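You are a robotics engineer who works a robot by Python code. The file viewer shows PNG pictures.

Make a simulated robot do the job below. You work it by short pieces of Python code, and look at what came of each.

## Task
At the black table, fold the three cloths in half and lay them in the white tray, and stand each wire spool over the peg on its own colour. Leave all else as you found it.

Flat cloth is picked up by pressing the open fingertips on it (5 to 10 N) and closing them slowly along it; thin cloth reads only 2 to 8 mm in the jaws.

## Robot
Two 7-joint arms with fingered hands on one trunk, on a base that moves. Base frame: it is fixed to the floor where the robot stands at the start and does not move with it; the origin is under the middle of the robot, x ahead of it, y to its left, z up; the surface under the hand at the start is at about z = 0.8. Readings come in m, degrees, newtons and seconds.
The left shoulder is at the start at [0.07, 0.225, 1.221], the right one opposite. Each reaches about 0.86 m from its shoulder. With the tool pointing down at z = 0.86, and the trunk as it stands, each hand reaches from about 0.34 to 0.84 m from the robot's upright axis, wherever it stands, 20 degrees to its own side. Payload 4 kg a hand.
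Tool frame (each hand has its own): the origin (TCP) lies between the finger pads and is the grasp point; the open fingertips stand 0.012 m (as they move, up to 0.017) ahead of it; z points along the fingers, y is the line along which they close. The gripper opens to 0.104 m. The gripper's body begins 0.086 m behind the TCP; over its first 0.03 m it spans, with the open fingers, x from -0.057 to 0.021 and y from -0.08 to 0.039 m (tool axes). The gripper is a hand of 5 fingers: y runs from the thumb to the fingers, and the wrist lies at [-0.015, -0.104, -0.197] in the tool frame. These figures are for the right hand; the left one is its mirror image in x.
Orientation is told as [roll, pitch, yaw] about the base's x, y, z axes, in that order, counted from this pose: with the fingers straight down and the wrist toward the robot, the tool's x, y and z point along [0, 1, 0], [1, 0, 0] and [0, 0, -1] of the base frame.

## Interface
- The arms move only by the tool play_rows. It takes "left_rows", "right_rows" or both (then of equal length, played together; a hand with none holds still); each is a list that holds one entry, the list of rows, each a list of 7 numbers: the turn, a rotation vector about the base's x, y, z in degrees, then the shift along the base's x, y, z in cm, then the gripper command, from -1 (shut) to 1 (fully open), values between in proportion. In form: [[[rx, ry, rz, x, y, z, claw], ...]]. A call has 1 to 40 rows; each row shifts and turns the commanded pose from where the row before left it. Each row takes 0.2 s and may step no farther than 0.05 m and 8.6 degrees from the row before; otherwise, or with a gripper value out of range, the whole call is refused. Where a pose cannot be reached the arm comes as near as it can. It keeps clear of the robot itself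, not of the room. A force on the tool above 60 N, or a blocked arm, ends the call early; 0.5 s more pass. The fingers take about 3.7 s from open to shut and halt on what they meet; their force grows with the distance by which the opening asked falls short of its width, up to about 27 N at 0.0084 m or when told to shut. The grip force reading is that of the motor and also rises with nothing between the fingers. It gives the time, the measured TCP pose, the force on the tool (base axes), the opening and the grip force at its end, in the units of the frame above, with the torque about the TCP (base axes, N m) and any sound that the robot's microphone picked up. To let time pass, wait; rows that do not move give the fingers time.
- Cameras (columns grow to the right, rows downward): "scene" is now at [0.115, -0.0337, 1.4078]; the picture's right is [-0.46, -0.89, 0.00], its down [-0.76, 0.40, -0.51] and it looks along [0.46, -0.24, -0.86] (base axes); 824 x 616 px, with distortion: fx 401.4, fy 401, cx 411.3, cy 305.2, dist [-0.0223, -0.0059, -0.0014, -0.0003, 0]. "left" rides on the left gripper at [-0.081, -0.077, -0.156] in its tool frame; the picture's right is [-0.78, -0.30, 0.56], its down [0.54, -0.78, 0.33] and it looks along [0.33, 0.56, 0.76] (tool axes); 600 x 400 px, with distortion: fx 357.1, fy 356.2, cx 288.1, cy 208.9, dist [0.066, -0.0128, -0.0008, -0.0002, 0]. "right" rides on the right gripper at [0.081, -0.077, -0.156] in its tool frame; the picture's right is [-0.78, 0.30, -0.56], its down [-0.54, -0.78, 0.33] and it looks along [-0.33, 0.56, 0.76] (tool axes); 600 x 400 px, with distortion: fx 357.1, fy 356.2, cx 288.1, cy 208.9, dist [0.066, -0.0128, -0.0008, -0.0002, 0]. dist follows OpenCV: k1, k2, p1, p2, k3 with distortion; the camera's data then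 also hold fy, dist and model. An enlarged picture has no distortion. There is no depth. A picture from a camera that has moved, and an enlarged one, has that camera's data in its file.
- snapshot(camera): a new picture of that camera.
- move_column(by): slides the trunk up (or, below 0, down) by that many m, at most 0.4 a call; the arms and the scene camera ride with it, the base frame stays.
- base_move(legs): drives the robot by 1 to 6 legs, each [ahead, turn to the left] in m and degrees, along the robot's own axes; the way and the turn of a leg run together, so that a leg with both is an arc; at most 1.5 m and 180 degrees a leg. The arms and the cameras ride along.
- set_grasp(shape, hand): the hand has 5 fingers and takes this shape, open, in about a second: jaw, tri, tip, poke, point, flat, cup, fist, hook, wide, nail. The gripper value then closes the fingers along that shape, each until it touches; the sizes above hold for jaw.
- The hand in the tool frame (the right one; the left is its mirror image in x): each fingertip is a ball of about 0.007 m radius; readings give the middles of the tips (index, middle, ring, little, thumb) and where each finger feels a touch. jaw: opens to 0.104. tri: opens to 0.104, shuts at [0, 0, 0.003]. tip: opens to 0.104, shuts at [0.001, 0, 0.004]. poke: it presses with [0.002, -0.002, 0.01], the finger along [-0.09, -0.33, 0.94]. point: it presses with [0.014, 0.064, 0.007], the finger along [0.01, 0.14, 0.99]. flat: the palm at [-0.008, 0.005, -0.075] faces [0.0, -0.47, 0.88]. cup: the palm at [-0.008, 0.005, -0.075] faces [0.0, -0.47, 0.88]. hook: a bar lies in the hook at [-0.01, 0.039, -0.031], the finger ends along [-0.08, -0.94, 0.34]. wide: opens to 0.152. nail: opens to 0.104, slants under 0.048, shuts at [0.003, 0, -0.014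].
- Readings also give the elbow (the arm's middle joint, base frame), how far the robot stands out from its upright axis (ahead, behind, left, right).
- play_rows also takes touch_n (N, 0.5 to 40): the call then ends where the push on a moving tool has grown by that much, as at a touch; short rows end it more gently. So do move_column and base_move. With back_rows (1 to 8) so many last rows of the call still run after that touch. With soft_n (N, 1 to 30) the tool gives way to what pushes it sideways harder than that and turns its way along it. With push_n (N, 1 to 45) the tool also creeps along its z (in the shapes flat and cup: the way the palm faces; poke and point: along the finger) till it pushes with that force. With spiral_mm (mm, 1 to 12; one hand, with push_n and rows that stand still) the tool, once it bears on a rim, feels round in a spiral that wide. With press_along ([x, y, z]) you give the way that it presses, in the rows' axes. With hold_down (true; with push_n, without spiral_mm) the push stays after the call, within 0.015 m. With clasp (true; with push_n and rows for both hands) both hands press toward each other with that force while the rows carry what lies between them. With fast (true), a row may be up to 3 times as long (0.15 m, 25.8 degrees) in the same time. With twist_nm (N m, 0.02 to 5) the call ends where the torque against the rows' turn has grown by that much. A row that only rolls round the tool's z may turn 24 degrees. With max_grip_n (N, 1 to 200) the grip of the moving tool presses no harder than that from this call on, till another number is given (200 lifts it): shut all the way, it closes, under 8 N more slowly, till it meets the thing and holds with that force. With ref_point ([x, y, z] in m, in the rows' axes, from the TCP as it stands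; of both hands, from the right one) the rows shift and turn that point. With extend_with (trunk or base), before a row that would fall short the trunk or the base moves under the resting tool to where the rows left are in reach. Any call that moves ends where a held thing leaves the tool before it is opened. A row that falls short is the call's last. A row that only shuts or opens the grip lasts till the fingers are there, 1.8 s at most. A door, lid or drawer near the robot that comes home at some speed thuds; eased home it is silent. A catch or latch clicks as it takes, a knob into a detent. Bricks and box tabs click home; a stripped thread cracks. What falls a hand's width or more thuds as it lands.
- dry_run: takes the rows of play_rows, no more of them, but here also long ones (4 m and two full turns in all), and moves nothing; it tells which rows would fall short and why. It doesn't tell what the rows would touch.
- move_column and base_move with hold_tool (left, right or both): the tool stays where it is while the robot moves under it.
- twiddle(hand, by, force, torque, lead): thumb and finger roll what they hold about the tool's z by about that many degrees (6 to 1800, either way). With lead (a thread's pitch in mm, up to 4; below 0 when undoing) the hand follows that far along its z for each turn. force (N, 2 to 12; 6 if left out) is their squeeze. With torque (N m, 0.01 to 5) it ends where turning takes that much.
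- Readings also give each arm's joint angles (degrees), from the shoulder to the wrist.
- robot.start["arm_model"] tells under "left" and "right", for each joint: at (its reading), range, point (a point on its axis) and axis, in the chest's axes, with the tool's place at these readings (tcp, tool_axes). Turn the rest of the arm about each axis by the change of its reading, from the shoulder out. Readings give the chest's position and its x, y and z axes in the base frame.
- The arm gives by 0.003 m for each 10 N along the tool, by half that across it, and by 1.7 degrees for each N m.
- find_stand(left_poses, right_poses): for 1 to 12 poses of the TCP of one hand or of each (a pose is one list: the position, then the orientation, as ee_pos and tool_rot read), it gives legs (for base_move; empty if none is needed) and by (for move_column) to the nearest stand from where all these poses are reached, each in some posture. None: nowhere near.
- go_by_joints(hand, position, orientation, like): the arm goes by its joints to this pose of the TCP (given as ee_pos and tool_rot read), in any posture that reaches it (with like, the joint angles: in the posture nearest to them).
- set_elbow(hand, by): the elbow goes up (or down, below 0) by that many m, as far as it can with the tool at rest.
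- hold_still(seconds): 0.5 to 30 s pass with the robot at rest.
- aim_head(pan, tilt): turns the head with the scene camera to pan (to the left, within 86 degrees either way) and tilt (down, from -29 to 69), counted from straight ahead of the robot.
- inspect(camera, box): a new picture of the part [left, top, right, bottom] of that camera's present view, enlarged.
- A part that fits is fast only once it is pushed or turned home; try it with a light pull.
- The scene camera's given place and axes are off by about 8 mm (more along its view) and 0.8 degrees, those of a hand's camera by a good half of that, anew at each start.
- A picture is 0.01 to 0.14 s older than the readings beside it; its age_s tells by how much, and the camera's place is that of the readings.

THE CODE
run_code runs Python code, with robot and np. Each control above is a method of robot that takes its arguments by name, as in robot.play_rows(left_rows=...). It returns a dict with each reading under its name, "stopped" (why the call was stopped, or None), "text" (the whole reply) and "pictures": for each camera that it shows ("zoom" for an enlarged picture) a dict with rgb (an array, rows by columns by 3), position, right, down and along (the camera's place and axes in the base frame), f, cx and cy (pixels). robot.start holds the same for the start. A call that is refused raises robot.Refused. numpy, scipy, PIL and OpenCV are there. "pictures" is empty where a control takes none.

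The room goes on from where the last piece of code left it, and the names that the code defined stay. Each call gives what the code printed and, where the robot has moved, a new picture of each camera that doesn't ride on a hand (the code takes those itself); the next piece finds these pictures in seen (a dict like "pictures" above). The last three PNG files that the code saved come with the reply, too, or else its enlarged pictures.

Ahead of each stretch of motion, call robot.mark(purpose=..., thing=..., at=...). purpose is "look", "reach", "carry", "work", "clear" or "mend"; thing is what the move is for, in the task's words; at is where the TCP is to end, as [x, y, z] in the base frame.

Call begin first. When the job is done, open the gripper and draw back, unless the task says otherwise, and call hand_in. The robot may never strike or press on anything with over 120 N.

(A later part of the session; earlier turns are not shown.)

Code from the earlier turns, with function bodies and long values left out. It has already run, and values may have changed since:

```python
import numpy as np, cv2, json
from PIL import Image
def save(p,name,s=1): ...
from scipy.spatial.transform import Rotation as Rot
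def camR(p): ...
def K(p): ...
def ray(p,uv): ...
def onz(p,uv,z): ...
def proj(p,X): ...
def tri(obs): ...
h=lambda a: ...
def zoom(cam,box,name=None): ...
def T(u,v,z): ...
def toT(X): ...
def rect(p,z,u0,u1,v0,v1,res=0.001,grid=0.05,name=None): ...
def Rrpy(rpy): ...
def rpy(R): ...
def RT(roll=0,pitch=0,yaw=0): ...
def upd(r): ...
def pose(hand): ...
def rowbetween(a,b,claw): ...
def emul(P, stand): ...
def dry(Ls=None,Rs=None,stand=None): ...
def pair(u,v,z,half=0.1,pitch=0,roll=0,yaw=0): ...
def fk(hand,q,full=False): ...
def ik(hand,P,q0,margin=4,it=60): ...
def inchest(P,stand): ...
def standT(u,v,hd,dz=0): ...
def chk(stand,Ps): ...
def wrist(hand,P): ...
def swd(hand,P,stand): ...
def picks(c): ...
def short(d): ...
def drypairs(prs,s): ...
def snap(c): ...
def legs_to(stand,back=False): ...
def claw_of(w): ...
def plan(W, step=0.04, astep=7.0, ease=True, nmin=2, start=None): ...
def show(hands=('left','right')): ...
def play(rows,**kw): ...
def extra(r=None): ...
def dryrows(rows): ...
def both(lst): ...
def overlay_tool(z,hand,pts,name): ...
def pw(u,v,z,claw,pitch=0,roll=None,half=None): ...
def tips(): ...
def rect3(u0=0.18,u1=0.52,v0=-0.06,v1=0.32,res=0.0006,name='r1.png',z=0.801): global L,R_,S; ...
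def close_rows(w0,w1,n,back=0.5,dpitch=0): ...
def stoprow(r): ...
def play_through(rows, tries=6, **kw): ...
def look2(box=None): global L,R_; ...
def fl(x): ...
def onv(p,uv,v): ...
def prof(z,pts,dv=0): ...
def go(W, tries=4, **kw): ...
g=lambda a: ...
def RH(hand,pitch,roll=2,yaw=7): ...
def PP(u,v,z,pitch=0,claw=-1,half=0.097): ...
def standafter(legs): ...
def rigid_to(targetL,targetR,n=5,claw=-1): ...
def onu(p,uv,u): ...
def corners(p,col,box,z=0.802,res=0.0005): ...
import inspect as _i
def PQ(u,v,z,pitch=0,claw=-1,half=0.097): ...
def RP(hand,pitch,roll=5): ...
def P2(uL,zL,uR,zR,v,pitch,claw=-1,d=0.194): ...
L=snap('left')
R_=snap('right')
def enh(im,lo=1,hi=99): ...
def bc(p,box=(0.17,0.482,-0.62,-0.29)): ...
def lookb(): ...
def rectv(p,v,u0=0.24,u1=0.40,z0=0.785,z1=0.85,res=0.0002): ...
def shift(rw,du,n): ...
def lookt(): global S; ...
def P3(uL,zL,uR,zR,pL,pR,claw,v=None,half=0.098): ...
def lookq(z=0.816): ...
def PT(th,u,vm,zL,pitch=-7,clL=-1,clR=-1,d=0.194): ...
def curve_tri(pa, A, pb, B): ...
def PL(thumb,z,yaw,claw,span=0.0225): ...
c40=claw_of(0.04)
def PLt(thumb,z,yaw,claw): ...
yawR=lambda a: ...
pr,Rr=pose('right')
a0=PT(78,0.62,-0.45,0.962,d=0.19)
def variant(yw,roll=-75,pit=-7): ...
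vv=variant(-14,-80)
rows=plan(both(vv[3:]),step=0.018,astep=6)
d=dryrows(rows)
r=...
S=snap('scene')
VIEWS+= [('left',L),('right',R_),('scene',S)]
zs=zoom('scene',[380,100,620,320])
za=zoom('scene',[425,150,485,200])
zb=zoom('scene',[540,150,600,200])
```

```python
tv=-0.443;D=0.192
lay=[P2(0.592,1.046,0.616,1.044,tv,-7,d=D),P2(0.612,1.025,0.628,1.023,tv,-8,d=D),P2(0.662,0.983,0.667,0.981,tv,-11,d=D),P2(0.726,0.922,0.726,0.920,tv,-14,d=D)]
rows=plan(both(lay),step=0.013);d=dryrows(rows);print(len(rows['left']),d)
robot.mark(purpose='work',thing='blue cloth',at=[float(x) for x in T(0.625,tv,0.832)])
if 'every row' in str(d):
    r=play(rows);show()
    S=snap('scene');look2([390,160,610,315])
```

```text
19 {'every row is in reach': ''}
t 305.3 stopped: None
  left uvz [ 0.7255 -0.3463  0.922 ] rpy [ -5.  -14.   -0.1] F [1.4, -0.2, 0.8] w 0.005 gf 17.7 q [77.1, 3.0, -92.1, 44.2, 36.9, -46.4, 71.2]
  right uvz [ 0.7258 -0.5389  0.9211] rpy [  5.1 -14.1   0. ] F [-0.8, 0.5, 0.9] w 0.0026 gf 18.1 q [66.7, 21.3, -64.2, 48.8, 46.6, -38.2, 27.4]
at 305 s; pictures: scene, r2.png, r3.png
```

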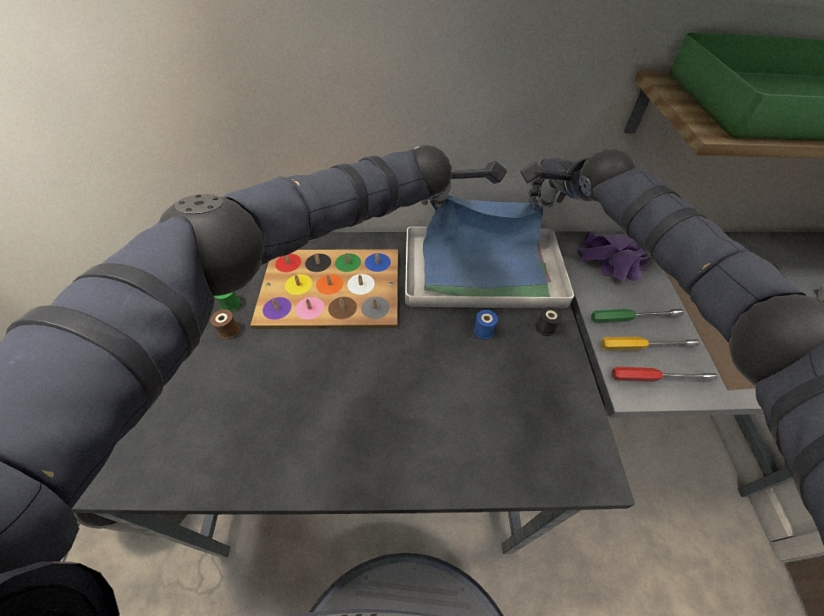

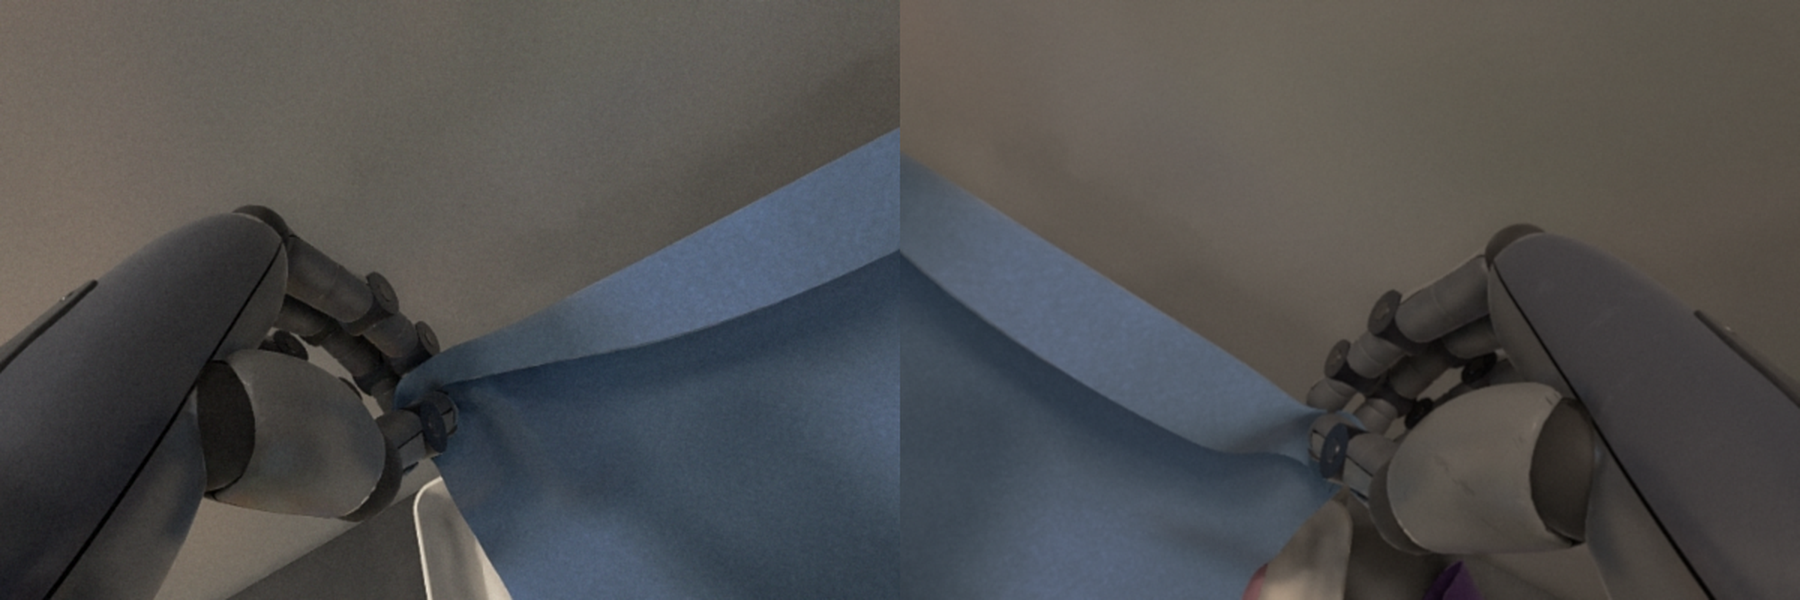

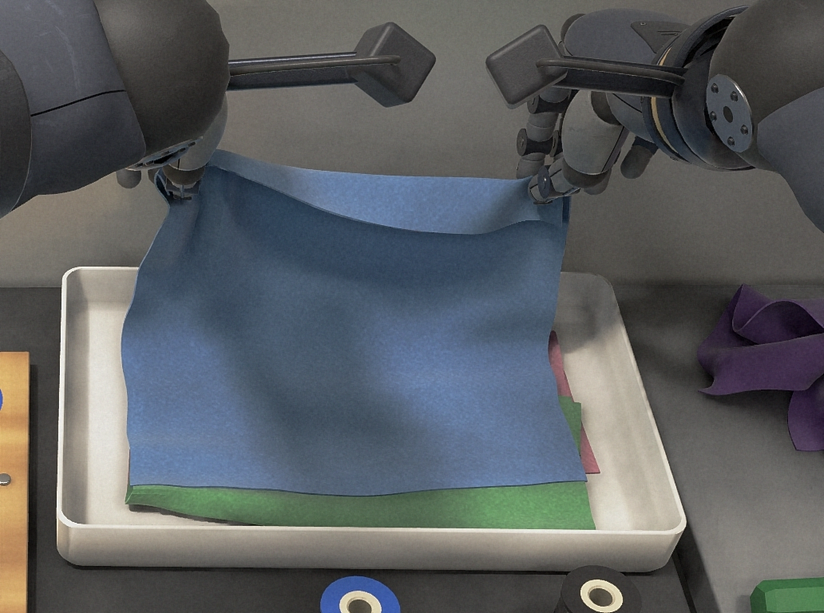

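```python
zs=zoom('scene',[390,160,610,315])
for uv in[(133,485),(230,487),(340,495),(450,488),(585,481)]: print(toT(onz(zs,uv,0.816)))
lay=[P2(0.725,0.906,0.725,0.904,tv,-14,d=D),P2(0.711,0.902,0.711,0.900,tv,-13,d=D),P2(0.688,0.882,0.688,0.880,tv,-12,d=D),P2(0.660,0.858,0.660,0.856,tv,-11,d=D)]
rows=plan(both(lay),step=0.009);d=dryrows(rows);print(len(rows['left']),d)
if 'every row' in str(d):
    r=play(rows);show();lookt()
```

```text
[ 0.5988 -0.3248  0.816 ]
[ 0.5974 -0.3765  0.816 ]
[ 0.5919 -0.4345  0.816 ]
[ 0.5968 -0.4937  0.816 ]
[ 0.6018 -0.5667  0.816 ]
14 {'every row is in reach': ''}
t 308.7 stopped: None
  left uvz [ 0.6609 -0.3472  0.8581] rpy [ -4.9 -11.2   0. ] F [2.4, -0.5, 1.0] w 0.005 gf 18.4 q [71.9, 8.6, -95.5, 59.6, 29.0, -52.3, 83.7]
  right uvz [ 0.6598 -0.5389  0.8555] rpy [  5.2 -11.3  -0.1] F [-0.3, -0.5, 2.5] w 0.0026 gf 17.6 q [57.2, 29.5, -65.8, 65.1, 37.5, -39.8, 39.8]
at 309 s; pictures: scene, r2.png, r3.png
```

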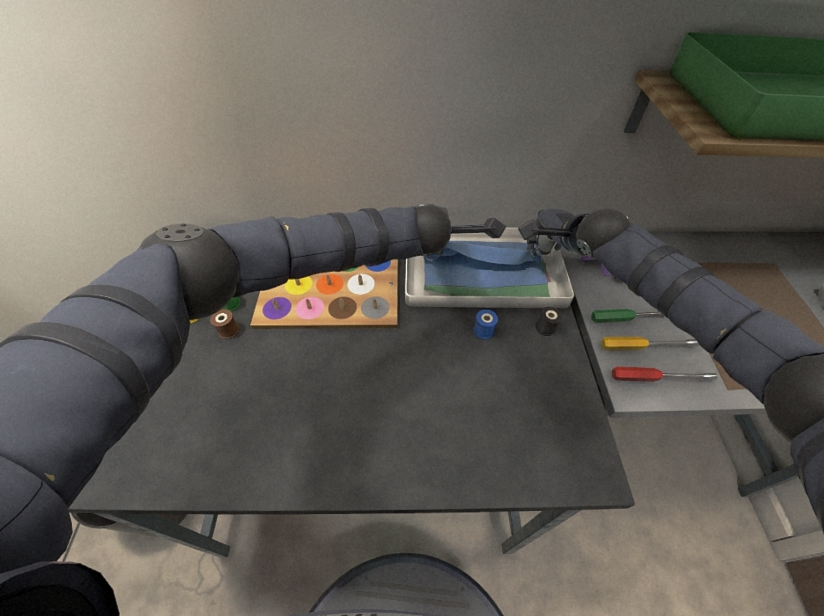

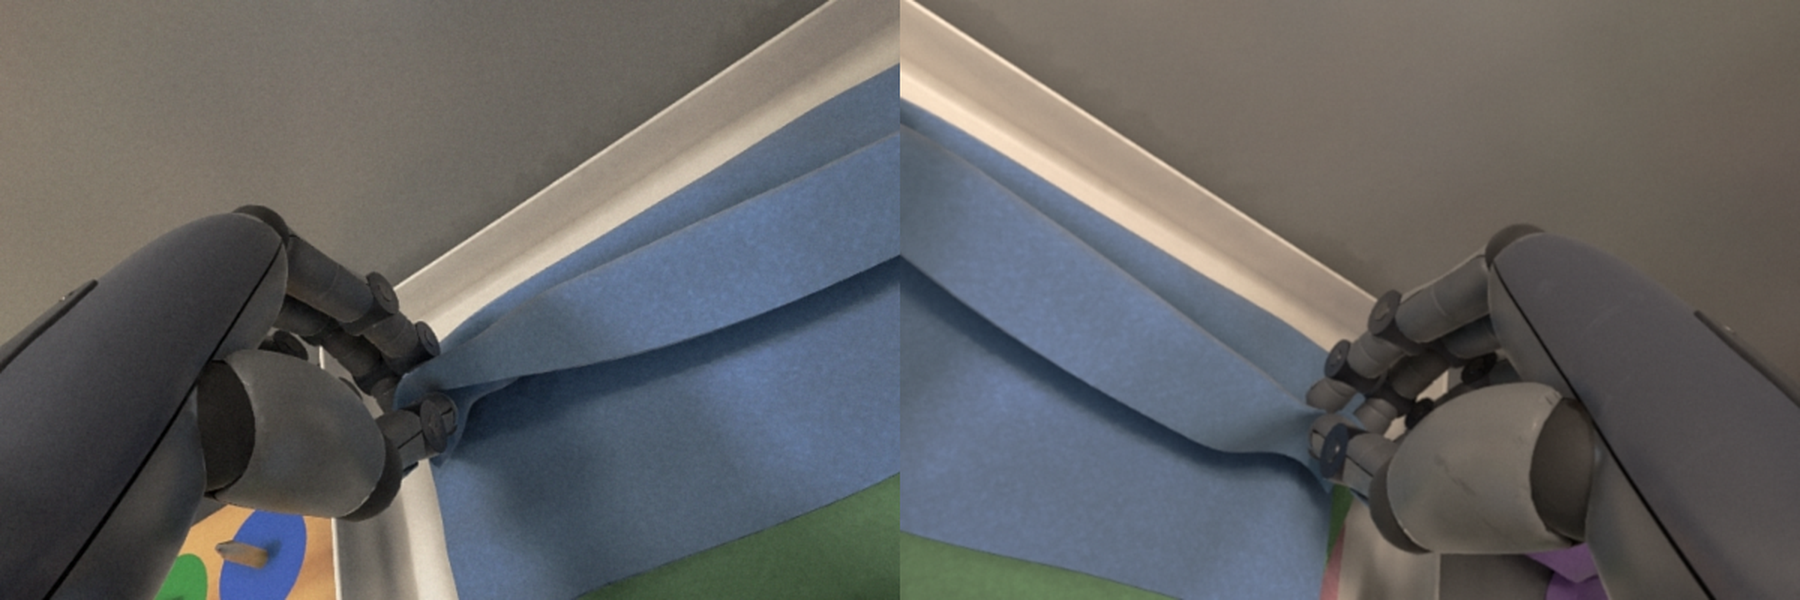

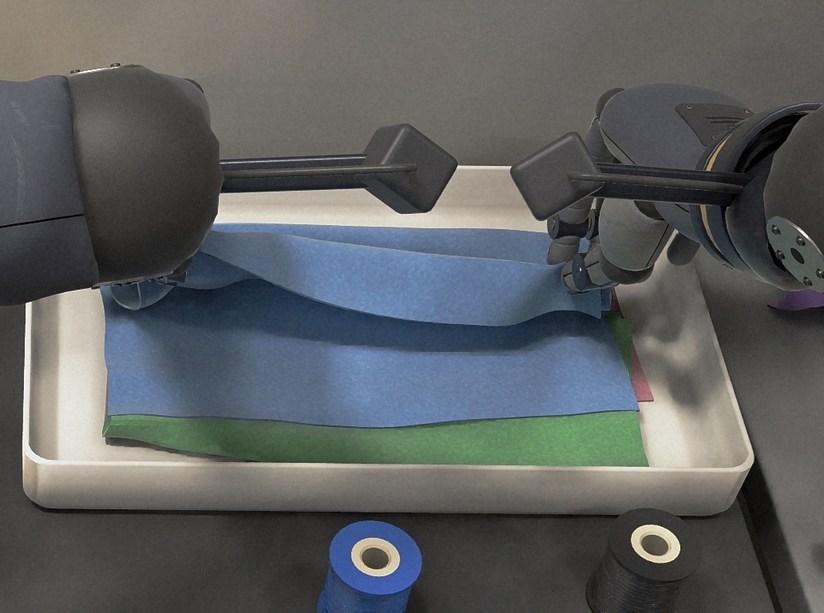

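```python
lay=[P2(0.645,0.850,0.645,0.849,tv,-10,d=D),P2(0.631,0.845,0.632,0.845,tv,-10,d=D),P2(0.632,0.835,0.634,0.835,tv,-10,d=D)]
rows=plan(both(lay),step=0.007);d=dryrows(rows);print(len(rows['left']),d)
if 'every row' in str(d):
    r=play(rows);show();lookt()
```

```text
9 {'every row is in reach': ''}
t 311.0 stopped: None
  left uvz [ 0.6314 -0.3471  0.8349] rpy [-4.9 -9.9  0. ] F [0.4, -0.8, 1.2] w 0.005 gf 18.3 q [70.3, 10.4, -97.5, 65.2, 26.8, -54.7, 88.2]
  right uvz [ 0.6342 -0.539   0.8351] rpy [ 4.8 -9.8  0.5] F [0.5, 1.4, 0.9] w 0.0026 gf 17.4 q [54.8, 32.1, -67.1, 69.9, 35.7, -40.6, 42.8]
at 311 s; pictures: scene, r2.png, r3.png
```

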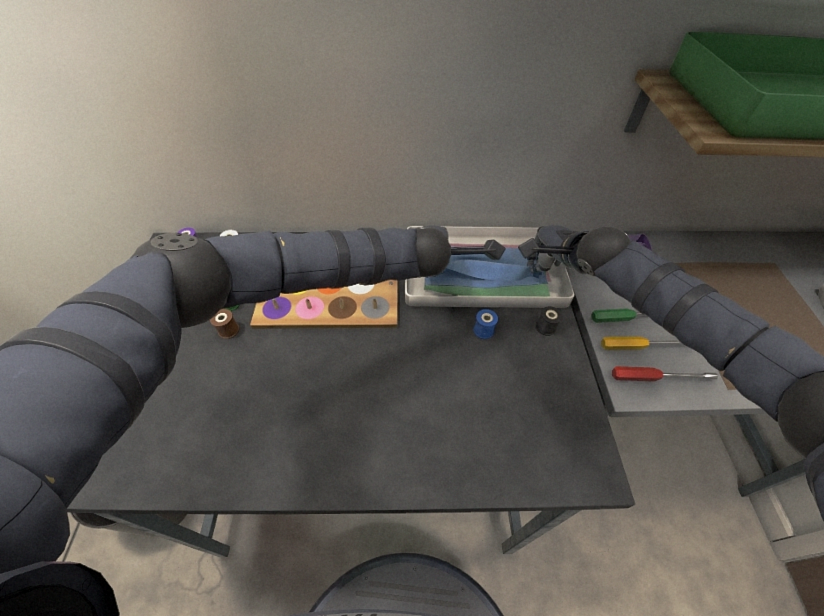

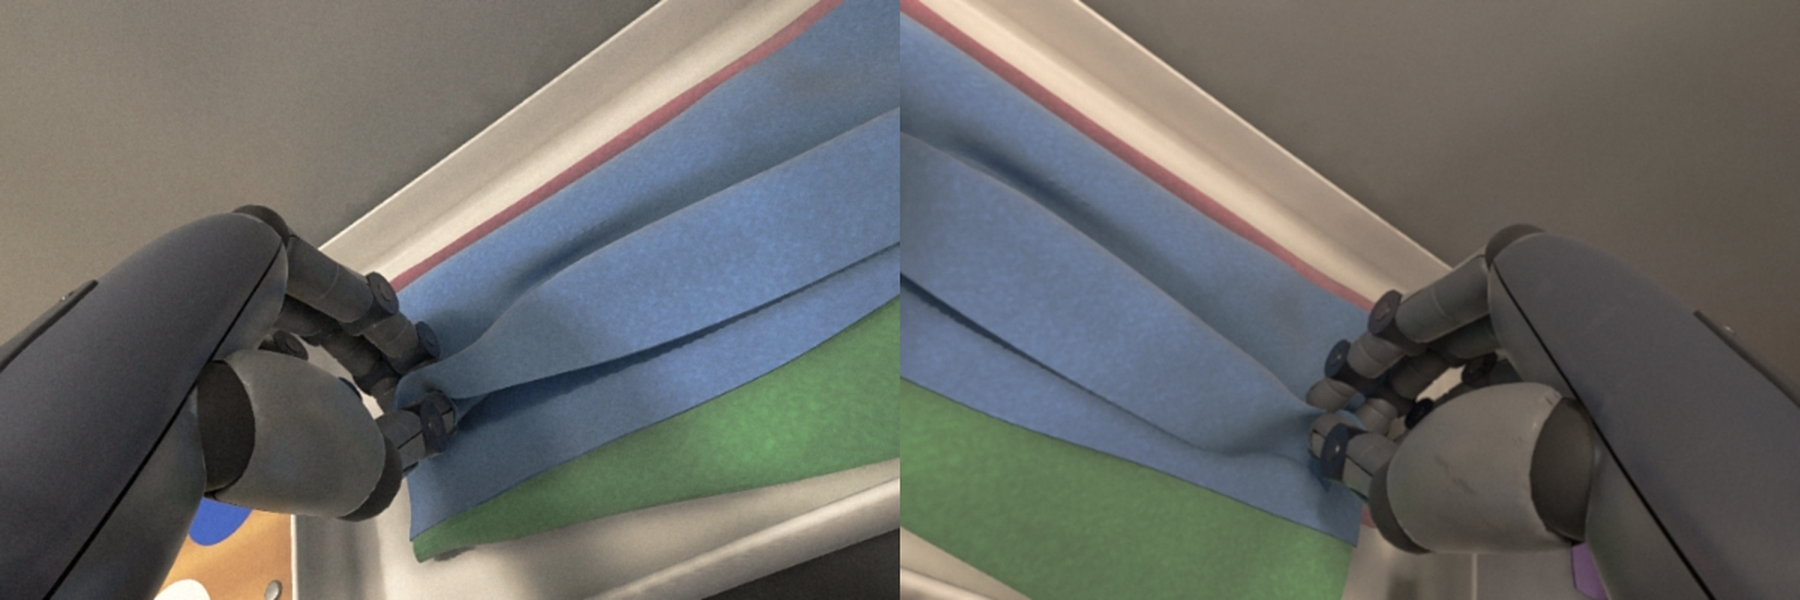

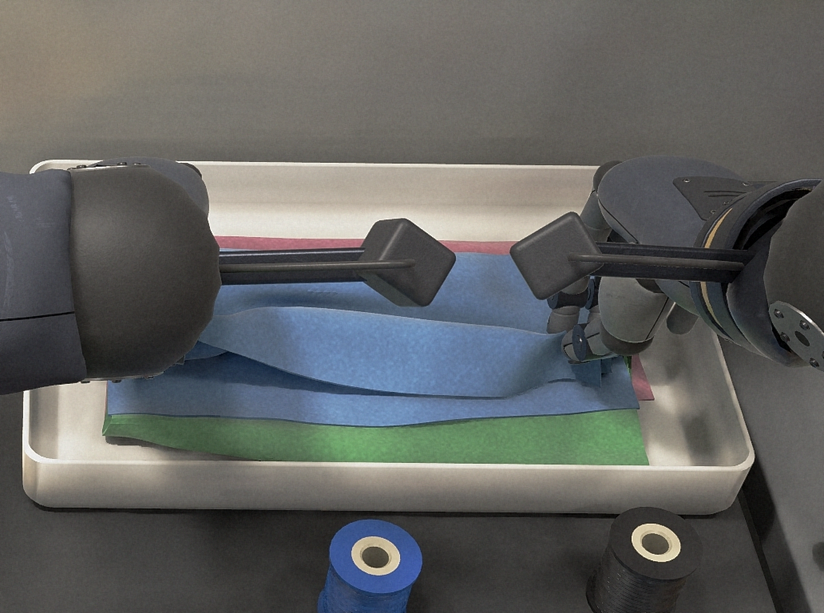

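```python
robot.mark(purpose='clear',thing='blue cloth',at=[float(x) for x in T(0.60,tv,0.91)])
rw=[[0,0,0,0,0,0,claw_of(0.013)],[0,0,0,0,0,0,claw_of(0.013)],[0,0,0,0,0,0,claw_of(0.024)],[0,0,0,0,0,0,claw_of(0.034)],[0,0,0,0,0,0.1,claw_of(0.04)]]
r=play_through(dict(left=rw,right=rw));show()
r=go(both([P2(0.632,0.858,0.634,0.858,tv,-10,c40,d=D),P2(0.625,0.89,0.627,0.89,tv,-9,c40,d=D),P2(0.59,0.915,0.59,0.915,tv,-8,c40,d=0.20)]),step=0.015);show();lookt()
```

```text
t 313.8 stopped: None
  left uvz [ 0.6317 -0.3474  0.8359] rpy [-4.9 -9.9  0. ] F [0.1, -0.6, 1.5] w 0.0395 gf 0.0 q [70.4, 10.3, -97.4, 65.2, 26.9, -54.7, 88.1]
  right uvz [ 0.6341 -0.5392  0.8357] rpy [ 4.8 -9.8  0.5] F [1.3, 1.2, 0.6] w 0.0366 gf 0.2 q [54.8, 32.2, -67.1, 70.0, 35.7, -40.7, 42.8]
t 316.1 stopped: None
  left uvz [ 0.59   -0.3426  0.9156] rpy [-5.1 -8.   0.1] F [0.6, -1.5, -0.6] w 0.0397 gf 0.0 q [77.7, 17.1, -95.3, 84.1, 33.6, -67.4, 88.5]
  right uvz [ 0.5899 -0.5429  0.9152] rpy [ 4.8 -7.9 -0.2] F [1.5, -0.5, 1.2] w 0.0366 gf 0.1 q [57.2, 41.2, -63.8, 89.3, 39.0, -55.2, 46.2]
at 316 s; pictures: scene, r2.png, r3.png
```

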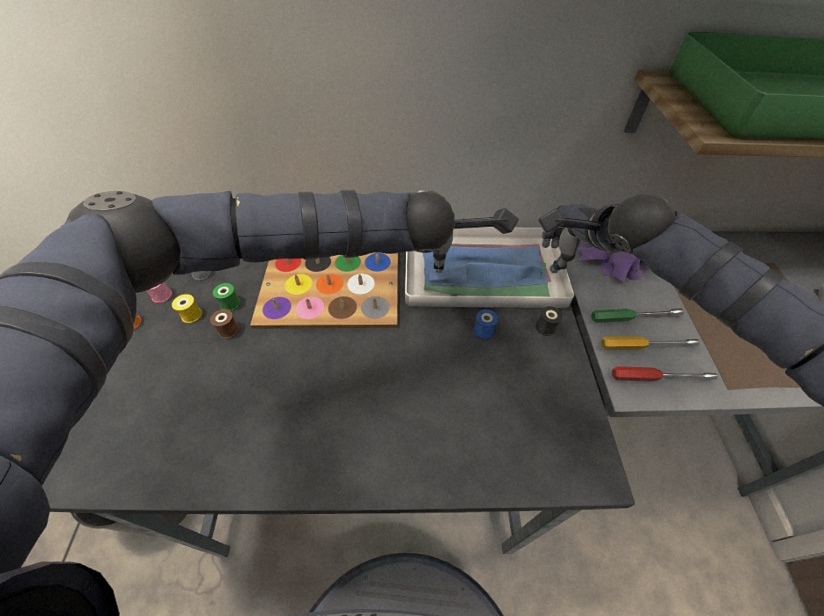

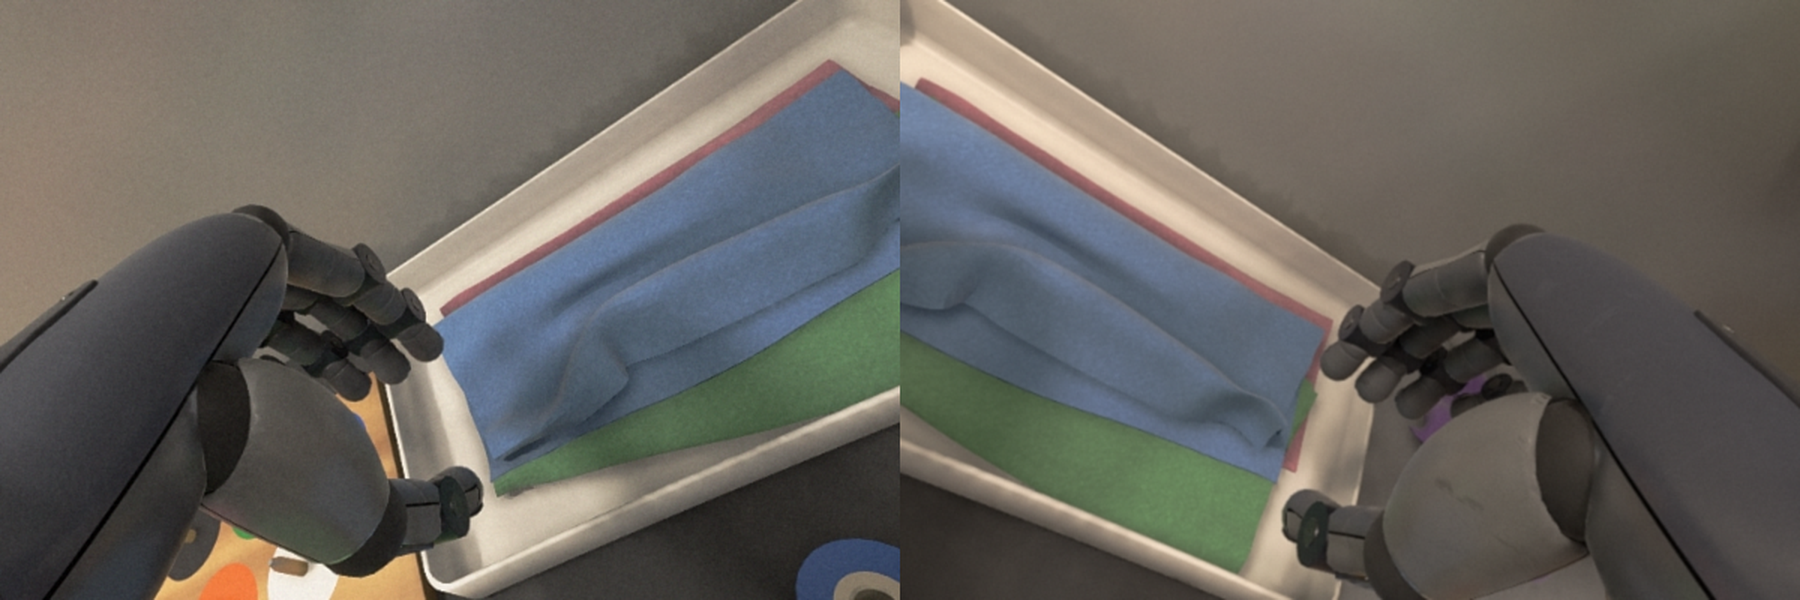

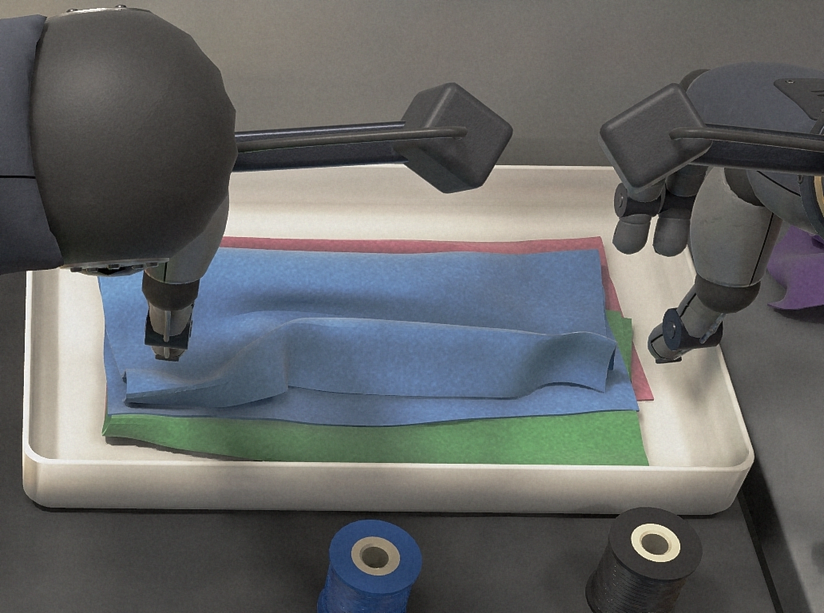

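```python
VIEWS+= [('left',L),('right',R_),('scene',S)]
zs=zoom('scene',[400,205,590,315])
for nm,obs in dict(topNL=[(zs,(124,402)),(L,(497/1.5,461/1.5))],botNL=[(zs,(108,414)),(L,(492/1.5,481/1.5))],FR=[(zs,(599,250)),(R_,((1326-900)/1.5,330/1.5))],botNR=[(zs,(638,410)),(R_,((1279-900)/1.5,482/1.5))],topNR=[(zs,(604,391)),(R_,((1266-900)/1.5,449/1.5))],kink=[(zs,(287,391)),(L,(628/1.5,370/1.5)),(R_,((966-900)/1.5,303/1.5))],crest=[(zs,(300,320)),(L,(612/1.5,298/1.5)),(R_,((985-900)/1.5,246/1.5))]).items():
    X,e=tri(obs);print(nm,toT(X),np.round(e,4))
za=zoom('scene',[415,250,480,300]);zb=zoom('scene',[500,250,565,300])
Image.fromarray(np.hstack([enh(za['rgb']),enh(zb['rgb'])])).save('r1.png')
zl=zoom('left',[290,170,500,340]);zr=zoom('right',[120,200,310,340])
Image.fromarray(np.hstack([enh(zl['rgb']),enh(zr['rgb'])])).resize((1800,594),Image.LANCZOS).save('r2.png')
rect3(0.54,0.78,-0.62,-0.27,res=0.0006,name='r3.png',z=0.818)
```

```text
topNL [ 0.6054 -0.3289  0.8197] [0.0026 0.0026]
botNL [ 0.5987 -0.3219  0.8182] [0.0018 0.0018]
FR [ 0.7229 -0.5764  0.8006] [0.0003 0.0003]
botNR [ 0.6084 -0.5721  0.808 ] [0.0013 0.0013]
topNR [ 0.6242 -0.5608  0.8033] [0.0015 0.0015]
kink [ 0.6211 -0.4057  0.8098] [0.0029 0.0037 0.0015]
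crest [ 0.625  -0.4108  0.8568] [0.0047 0.0089 0.0044]
at 316 s; pictures: r1.png, r2.png, r3.png
```

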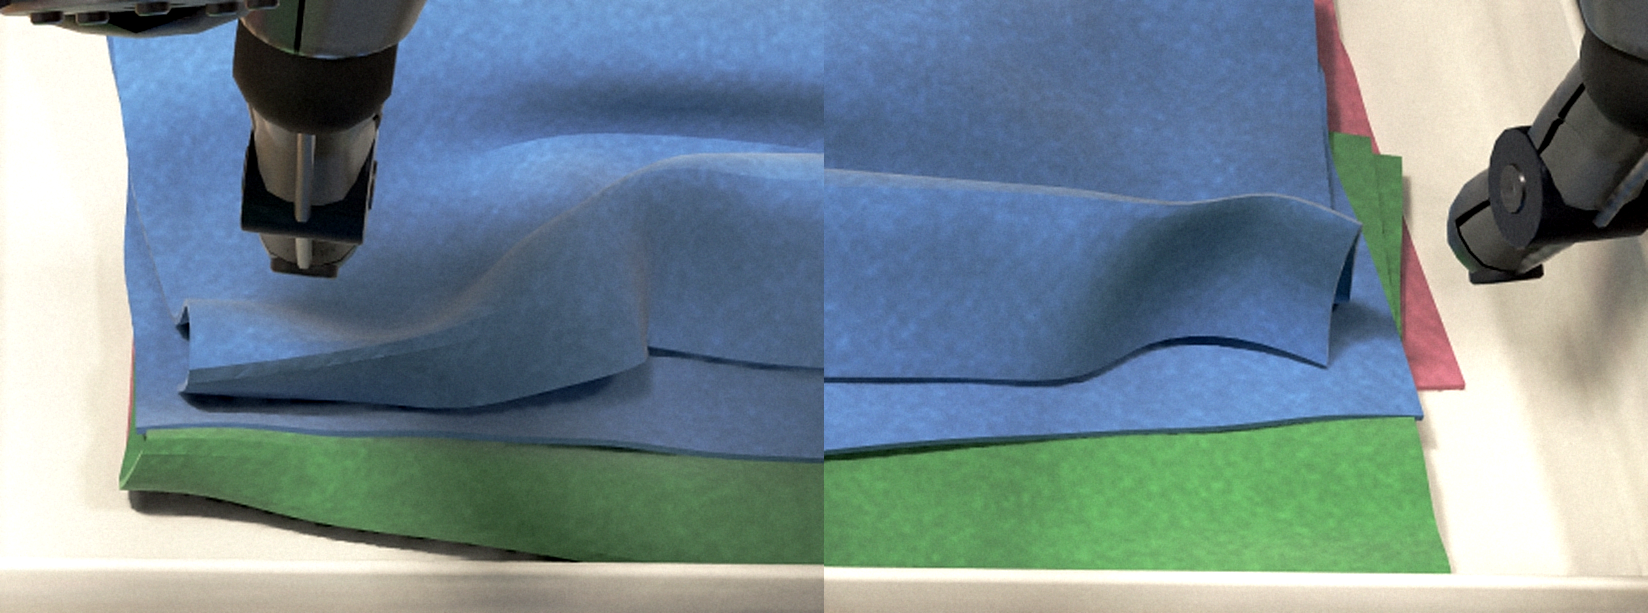

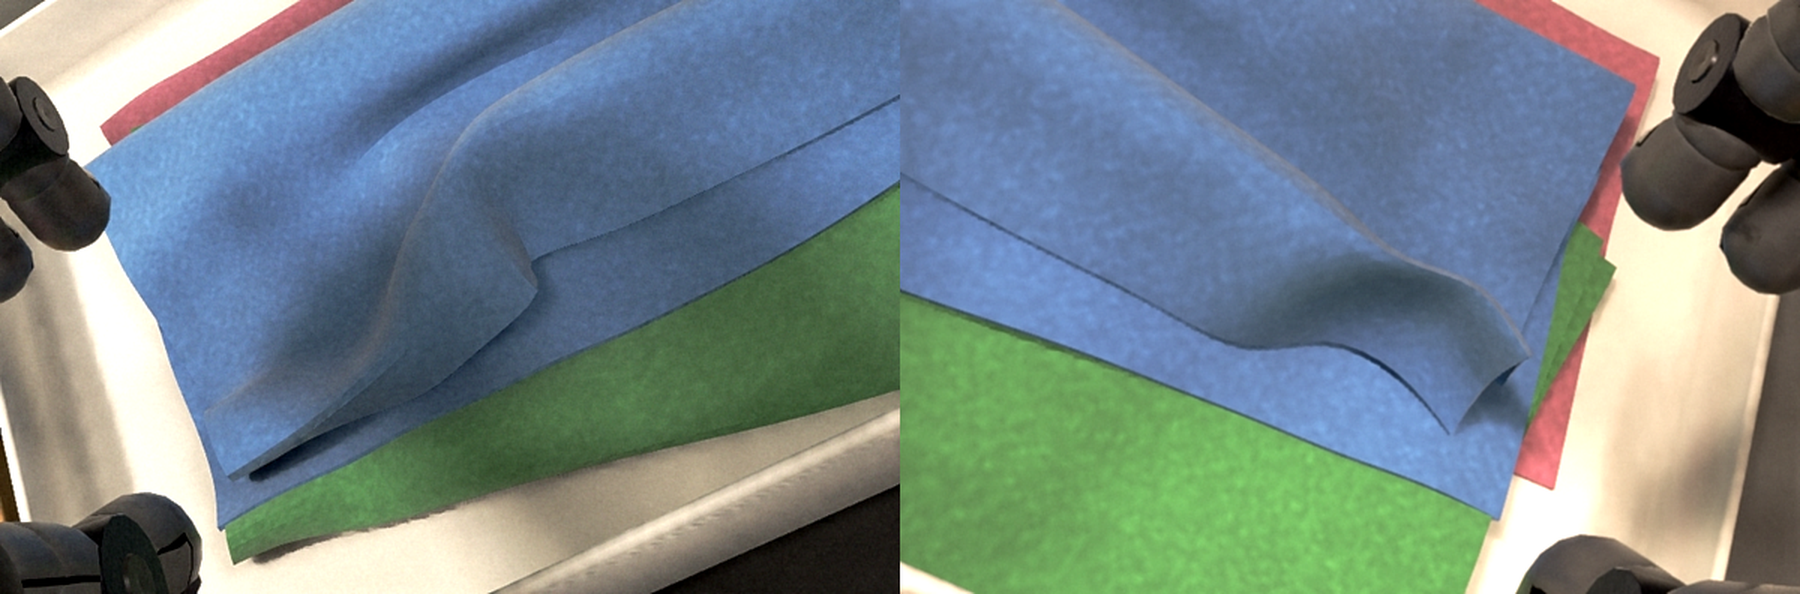

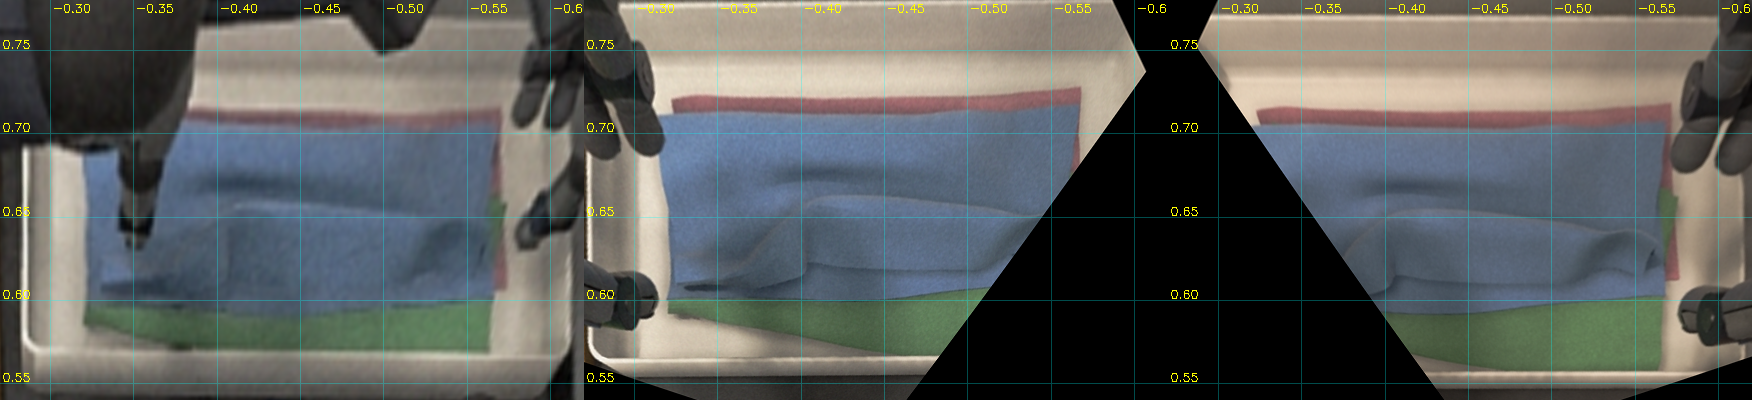

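```python
print(len(VIEWS));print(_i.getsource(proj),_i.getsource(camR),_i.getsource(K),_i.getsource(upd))
DISC=dict(red=(0.659,-0.04),black=(0.659,-0.103),green=(0.659,-0.166),blue=(0.659,-0.229),yellow=(0.598,-0.072),orange=(0.598,-0.136),white=(0.598,-0.199),purple=(0.537,-0.041),pink=(0.537,-0.105),brown=(0.537,-0.168),gray=(0.537,-0.232))
for i,(c,p) in enumerate(VIEWS):
    h,w=p['rgb'].shape[:2];n=0
    for k,(u,v) in DISC.items():
        X=T(u,v,0.812)
        if (X-p['position'])@p['along']>0.02:
            q=np.ravel(proj(p,X));n+= 15<q[0]<w-15 and 15<q[1]<h-15
    print(i,c,toT(np.array(p['position'])),np.round(p['along'],2),n,p.get('age_s'))
print(VIEWS[-1][1].keys())
```

```text
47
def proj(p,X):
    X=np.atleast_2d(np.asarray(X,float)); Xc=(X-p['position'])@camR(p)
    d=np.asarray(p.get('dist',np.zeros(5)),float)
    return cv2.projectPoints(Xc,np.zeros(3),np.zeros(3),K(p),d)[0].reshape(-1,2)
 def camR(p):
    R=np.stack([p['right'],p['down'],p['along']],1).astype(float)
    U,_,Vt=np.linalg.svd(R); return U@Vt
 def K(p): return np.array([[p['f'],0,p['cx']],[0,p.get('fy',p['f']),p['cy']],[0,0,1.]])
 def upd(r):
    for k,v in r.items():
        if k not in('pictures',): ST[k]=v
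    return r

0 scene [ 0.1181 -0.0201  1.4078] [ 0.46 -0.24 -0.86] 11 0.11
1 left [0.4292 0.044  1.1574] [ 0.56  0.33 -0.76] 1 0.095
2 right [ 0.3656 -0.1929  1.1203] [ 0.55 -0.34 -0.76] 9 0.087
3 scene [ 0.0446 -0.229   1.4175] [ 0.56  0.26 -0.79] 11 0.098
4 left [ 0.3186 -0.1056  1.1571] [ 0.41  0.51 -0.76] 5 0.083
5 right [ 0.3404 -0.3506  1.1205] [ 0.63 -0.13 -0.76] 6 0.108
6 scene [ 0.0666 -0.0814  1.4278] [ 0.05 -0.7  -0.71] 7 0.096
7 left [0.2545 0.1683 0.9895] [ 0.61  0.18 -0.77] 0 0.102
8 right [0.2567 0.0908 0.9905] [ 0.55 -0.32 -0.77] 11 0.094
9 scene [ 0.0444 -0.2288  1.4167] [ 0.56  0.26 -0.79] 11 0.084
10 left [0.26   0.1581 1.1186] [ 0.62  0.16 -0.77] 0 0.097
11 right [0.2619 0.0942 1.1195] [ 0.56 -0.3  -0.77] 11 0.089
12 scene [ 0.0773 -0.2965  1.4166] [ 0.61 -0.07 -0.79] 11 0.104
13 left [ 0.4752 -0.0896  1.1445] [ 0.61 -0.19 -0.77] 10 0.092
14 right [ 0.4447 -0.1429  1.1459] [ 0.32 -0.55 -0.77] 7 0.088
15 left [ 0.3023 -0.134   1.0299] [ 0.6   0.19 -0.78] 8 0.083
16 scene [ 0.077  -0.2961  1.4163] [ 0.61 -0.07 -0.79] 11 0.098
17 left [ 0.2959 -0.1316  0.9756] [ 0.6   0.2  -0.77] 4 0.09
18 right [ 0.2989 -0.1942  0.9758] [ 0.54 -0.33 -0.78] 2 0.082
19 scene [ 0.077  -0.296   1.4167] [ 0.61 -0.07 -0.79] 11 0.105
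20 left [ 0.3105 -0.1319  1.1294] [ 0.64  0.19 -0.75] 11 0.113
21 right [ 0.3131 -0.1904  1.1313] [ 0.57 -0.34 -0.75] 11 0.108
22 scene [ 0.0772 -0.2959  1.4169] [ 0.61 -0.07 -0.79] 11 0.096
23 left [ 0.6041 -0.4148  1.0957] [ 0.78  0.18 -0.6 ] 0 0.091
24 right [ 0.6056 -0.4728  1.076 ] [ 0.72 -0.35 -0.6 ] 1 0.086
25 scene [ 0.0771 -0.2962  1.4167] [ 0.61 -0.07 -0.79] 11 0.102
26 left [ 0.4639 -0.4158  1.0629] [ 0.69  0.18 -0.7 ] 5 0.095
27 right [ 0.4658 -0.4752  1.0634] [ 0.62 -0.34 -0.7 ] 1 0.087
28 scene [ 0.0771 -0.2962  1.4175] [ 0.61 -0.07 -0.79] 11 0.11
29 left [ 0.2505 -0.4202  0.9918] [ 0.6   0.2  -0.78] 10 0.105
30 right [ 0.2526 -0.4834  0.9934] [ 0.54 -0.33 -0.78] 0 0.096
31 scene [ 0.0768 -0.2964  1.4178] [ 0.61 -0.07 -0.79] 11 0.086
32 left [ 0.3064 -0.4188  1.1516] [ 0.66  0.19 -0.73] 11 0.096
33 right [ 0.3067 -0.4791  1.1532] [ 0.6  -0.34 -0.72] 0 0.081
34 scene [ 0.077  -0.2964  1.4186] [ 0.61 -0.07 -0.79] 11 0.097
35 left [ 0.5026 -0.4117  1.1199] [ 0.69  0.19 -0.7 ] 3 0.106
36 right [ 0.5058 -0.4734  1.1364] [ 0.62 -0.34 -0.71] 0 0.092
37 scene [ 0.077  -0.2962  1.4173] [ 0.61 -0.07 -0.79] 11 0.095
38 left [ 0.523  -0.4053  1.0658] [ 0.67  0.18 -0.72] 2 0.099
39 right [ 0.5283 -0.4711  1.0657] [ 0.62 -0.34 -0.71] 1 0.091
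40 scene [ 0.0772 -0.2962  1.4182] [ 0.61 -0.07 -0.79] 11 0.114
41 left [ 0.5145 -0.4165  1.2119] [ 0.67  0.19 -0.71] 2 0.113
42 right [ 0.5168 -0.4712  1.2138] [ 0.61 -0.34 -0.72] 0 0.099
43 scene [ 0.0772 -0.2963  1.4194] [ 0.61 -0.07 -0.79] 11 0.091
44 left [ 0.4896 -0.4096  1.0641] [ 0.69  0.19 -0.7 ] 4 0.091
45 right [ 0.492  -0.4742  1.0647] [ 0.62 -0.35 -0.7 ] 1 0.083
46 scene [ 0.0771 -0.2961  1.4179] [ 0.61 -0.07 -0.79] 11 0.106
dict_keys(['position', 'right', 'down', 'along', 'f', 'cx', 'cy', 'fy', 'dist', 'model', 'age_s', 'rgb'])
at 316 s; pictures: none, as the robot has not moved
```

```python
from scipy.ndimage import map_coordinates
from scipy.optimize import least_squares
def samp(p,X):
    q=proj(p,X.reshape(-1,3));im=np.asarray(p['rgb']).astype(float);h,w=im.shape[:2]
    ok=(q[:,0]>1)&(q[:,0]<w-2)&(q[:,1]>1)&(q[:,1]<h-2)&((X.reshape(-1,3)-p['position'])@p['along']>0.02)
    c=np.stack([map_coordinates(im[...,k],[q[:,1],q[:,0]],order=1,mode='nearest') for k in range(3)],-1)
    return c.reshape(X.shape[:-1]+(3,)),ok.reshape(X.shape[:-1])
def fitcirc(P,r0,tol=0.0007,rt=0.003):
    best=None;rng=np.random.default_rng(0)
    for it in range(150):
        a=P[rng.choice(len(P),3,replace=False)];A=2*(a[1:]-a[0]);b=(a[1:]**2).sum(1)-(a[0]**2).sum()
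        if abs(np.linalg.det(A))<1e-7: continue
        c=np.linalg.solve(A,b);r=np.linalg.norm(a[0]-c)
        if abs(r-r0)>rt: continue
        inl=np.abs(np.linalg.norm(P-c,axis=1)-r)<tol
        if best is None or inl.sum()>best.sum(): best=inl
    if best is None or best.sum()<8: return None
    for it in range(3):
        Q=P[best];s=np.linalg.lstsq(np.c_[2*Q,np.ones(len(Q))],(Q**2).sum(1),rcond=None)[0];c=s[:2];r=np.sqrt(s[2]+c@c)
        best=np.abs(np.linalg.norm(P-c,axis=1)-r)<tol
        if best.sum()<8: return None
    return c,r,best
def finddisc(p,c0,z,r0=0.0255,rin=0.019,rout=0.031,win=0.008,iters=3,tol=0.0007):
    c=np.array(c0,float);A=np.linspace(0,2*np.pi,90,endpoint=False);res=None
    for it in range(iters):
        rs=np.arange(max(0.001,r0-win),r0+win,0.0002);Dd=np.c_[np.cos(A),np.sin(A)]
        P=lambda r:np.concatenate([c+Dd[:,None,:]*np.atleast_1d(r)[None,:,None],np.full((len(A),len(np.atleast_1d(r)),1),z)],-1)
        col,ok=samp(p,P(rs));ci,oi=samp(p,P(rin));co,oo=samp(p,P(rout))
        if ok.all(1).mean()<0.6: return None
        a=np.median(ci[oi],0);b=np.median(co[oo],0);ax=(a-b)/max(1e-6,((a-b)**2).sum())
        s=(col-b)@ax;g=-np.gradient(cv2.GaussianBlur(s,(0,0),sigmaX=2.5,sigmaY=0.01),axis=1);pts=[]
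        for i in range(len(A)):
            if not ok[i].all(): continue
            k=np.argmax(g[i,2:-2])+2
            if s[i,max(0,k-10)]-s[i,min(len(rs)-1,k+10)]<0.35: continue
            w=np.clip(g[i,max(0,k-7):k+8],0,None)**2;pts.append(c+Dd[i]*(w@rs[max(0,k-7):k+8])/w.sum())
        if len(pts)<25: return None
        res=fitcirc(np.array(pts),r0,tol=tol)
        if res is None: return None
        c=res[0];win=min(win,0.005)
    return c,res[1],res[2].sum()/len(A)
OBS=[]
for i,(cn,p) in enumerate(VIEWS):
    if i<12: continue
    out=[]
    for k,(u,v) in DISC.items():
        f=finddisc(p,T(u,v,0.812)[:2],0.812)
        if f and f[2]>0.6:
            X=np.r_[f[0],0.812];OBS.append((i,cn,k,proj(p,X)[0],f[2],f[1]));out.append('%s %.4f %.4f r%.4f q%.2f'%(k[:3],*toT(X)[:2],f[1],f[2]))
    if out: print(i,cn,len(out),' | '.join(out[:4]))
```

```text
12 scene 1 pur 0.5451 -0.0386 r0.0270 q0.93
13 left 1 blu 0.6700 -0.2240 r0.0271 q1.00
14 right 2 gre 0.6620 -0.1603 r0.0273 q0.79 | blu 0.6633 -0.2232 r0.0271 q1.00
15 left 6 red 0.6667 -0.0332 r0.0270 q0.94 | bla 0.6687 -0.0960 r0.0270 q0.94 | yel 0.6069 -0.0665 r0.0273 q0.93 | ora 0.6089 -0.1291 r0.0273 q0.94
16 scene 11 red 0.6652 -0.0368 r0.0268 q0.96 | bla 0.6656 -0.0997 r0.0268 q0.98 | gre 0.6660 -0.1622 r0.0269 q0.94 | blu 0.6664 -0.2246 r0.0269 q0.94
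17 left 4 red 0.6676 -0.0336 r0.0271 q0.88 | yel 0.6076 -0.0670 r0.0274 q0.90 | pur 0.5458 -0.0373 r0.0272 q0.96 | pin 0.5478 -0.1001 r0.0274 q0.93
18 right 2 bro 0.5449 -0.1670 r0.0273 q0.62 | gra 0.5460 -0.2302 r0.0275 q0.96
19 scene 11 red 0.6652 -0.0369 r0.0269 q0.88 | bla 0.6656 -0.0997 r0.0268 q0.98 | gre 0.6660 -0.1622 r0.0269 q0.99 | blu 0.6664 -0.2246 r0.0269 q0.96
20 left 11 red 0.6656 -0.0346 r0.0269 q0.96 | bla 0.6677 -0.0971 r0.0270 q0.97 | gre 0.6698 -0.1595 r0.0271 q0.97 | blu 0.6718 -0.2220 r0.0271 q0.96
21 right 11 red 0.6588 -0.0373 r0.0269 q0.96 | bla 0.6599 -0.1003 r0.0269 q0.96 | gre 0.6610 -0.1630 r0.0269 q0.97 | blu 0.6622 -0.2255 r0.0268 q0.97
22 scene 5 red 0.6652 -0.0368 r0.0269 q0.82 | bla 0.6656 -0.0995 r0.0268 q0.93 | gre 0.6660 -0.1620 r0.0269 q0.96 | pin 0.5450 -0.1013 r0.0269 q0.67
25 scene 10 bla 0.6656 -0.0995 r0.0269 q0.94 | gre 0.6660 -0.1621 r0.0269 q0.96 | blu 0.6664 -0.2244 r0.0269 q0.92 | yel 0.6052 -0.0689 r0.0271 q0.89
28 scene 2 bro 0.5457 -0.1636 r0.0272 q0.77 | gra 0.5464 -0.2260 r0.0271 q0.96
29 left 6 red 0.6652 -0.0311 r0.0269 q0.68 | bla 0.6678 -0.0933 r0.0270 q0.78 | gre 0.6701 -0.1556 r0.0271 q0.84 | blu 0.6726 -0.2180 r0.0271 q0.90
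31 scene 11 red 0.6652 -0.0368 r0.0269 q0.86 | bla 0.6657 -0.0995 r0.0270 q0.94 | gre 0.6662 -0.1621 r0.0270 q0.93 | blu 0.6667 -0.2245 r0.0269 q0.98
34 scene 2 red 0.6650 -0.0368 r0.0268 q0.98 | bla 0.6656 -0.0995 r0.0269 q0.62
35 left 2 bla 0.6636 -0.0971 r0.0270 q0.63 | gre 0.6656 -0.1593 r0.0270 q0.66
37 scene 8 gre 0.6660 -0.1621 r0.0269 q0.72 | blu 0.6665 -0.2244 r0.0268 q0.97 | ora 0.6057 -0.1314 r0.0271 q0.91 | whi 0.6061 -0.1939 r0.0273 q0.91
40 scene 4 whi 0.6061 -0.1939 r0.0272 q0.92 | pin 0.5453 -0.1012 r0.0270 q0.80 | bro 0.5459 -0.1635 r0.0271 q0.98 | gra 0.5465 -0.2259 r0.0271 q0.88
41 left 2 gre 0.6658 -0.1598 r0.0270 q0.84 | blu 0.6677 -0.2220 r0.0270 q1.00
43 scene 11 red 0.6652 -0.0369 r0.0267 q0.91 | bla 0.6654 -0.0995 r0.0268 q0.96 | gre 0.6659 -0.1621 r0.0269 q0.93 | blu 0.6663 -0.2245 r0.0269 q0.96
46 scene 11 red 0.6648 -0.0368 r0.0268 q0.61 | bla 0.6655 -0.0995 r0.0270 q0.61 | gre 0.6660 -0.1620 r0.0270 q0.68 | blu 0.6663 -0.2245 r0.0268 q0.80
at 316 s; pictures: none, as the robot has not moved
```

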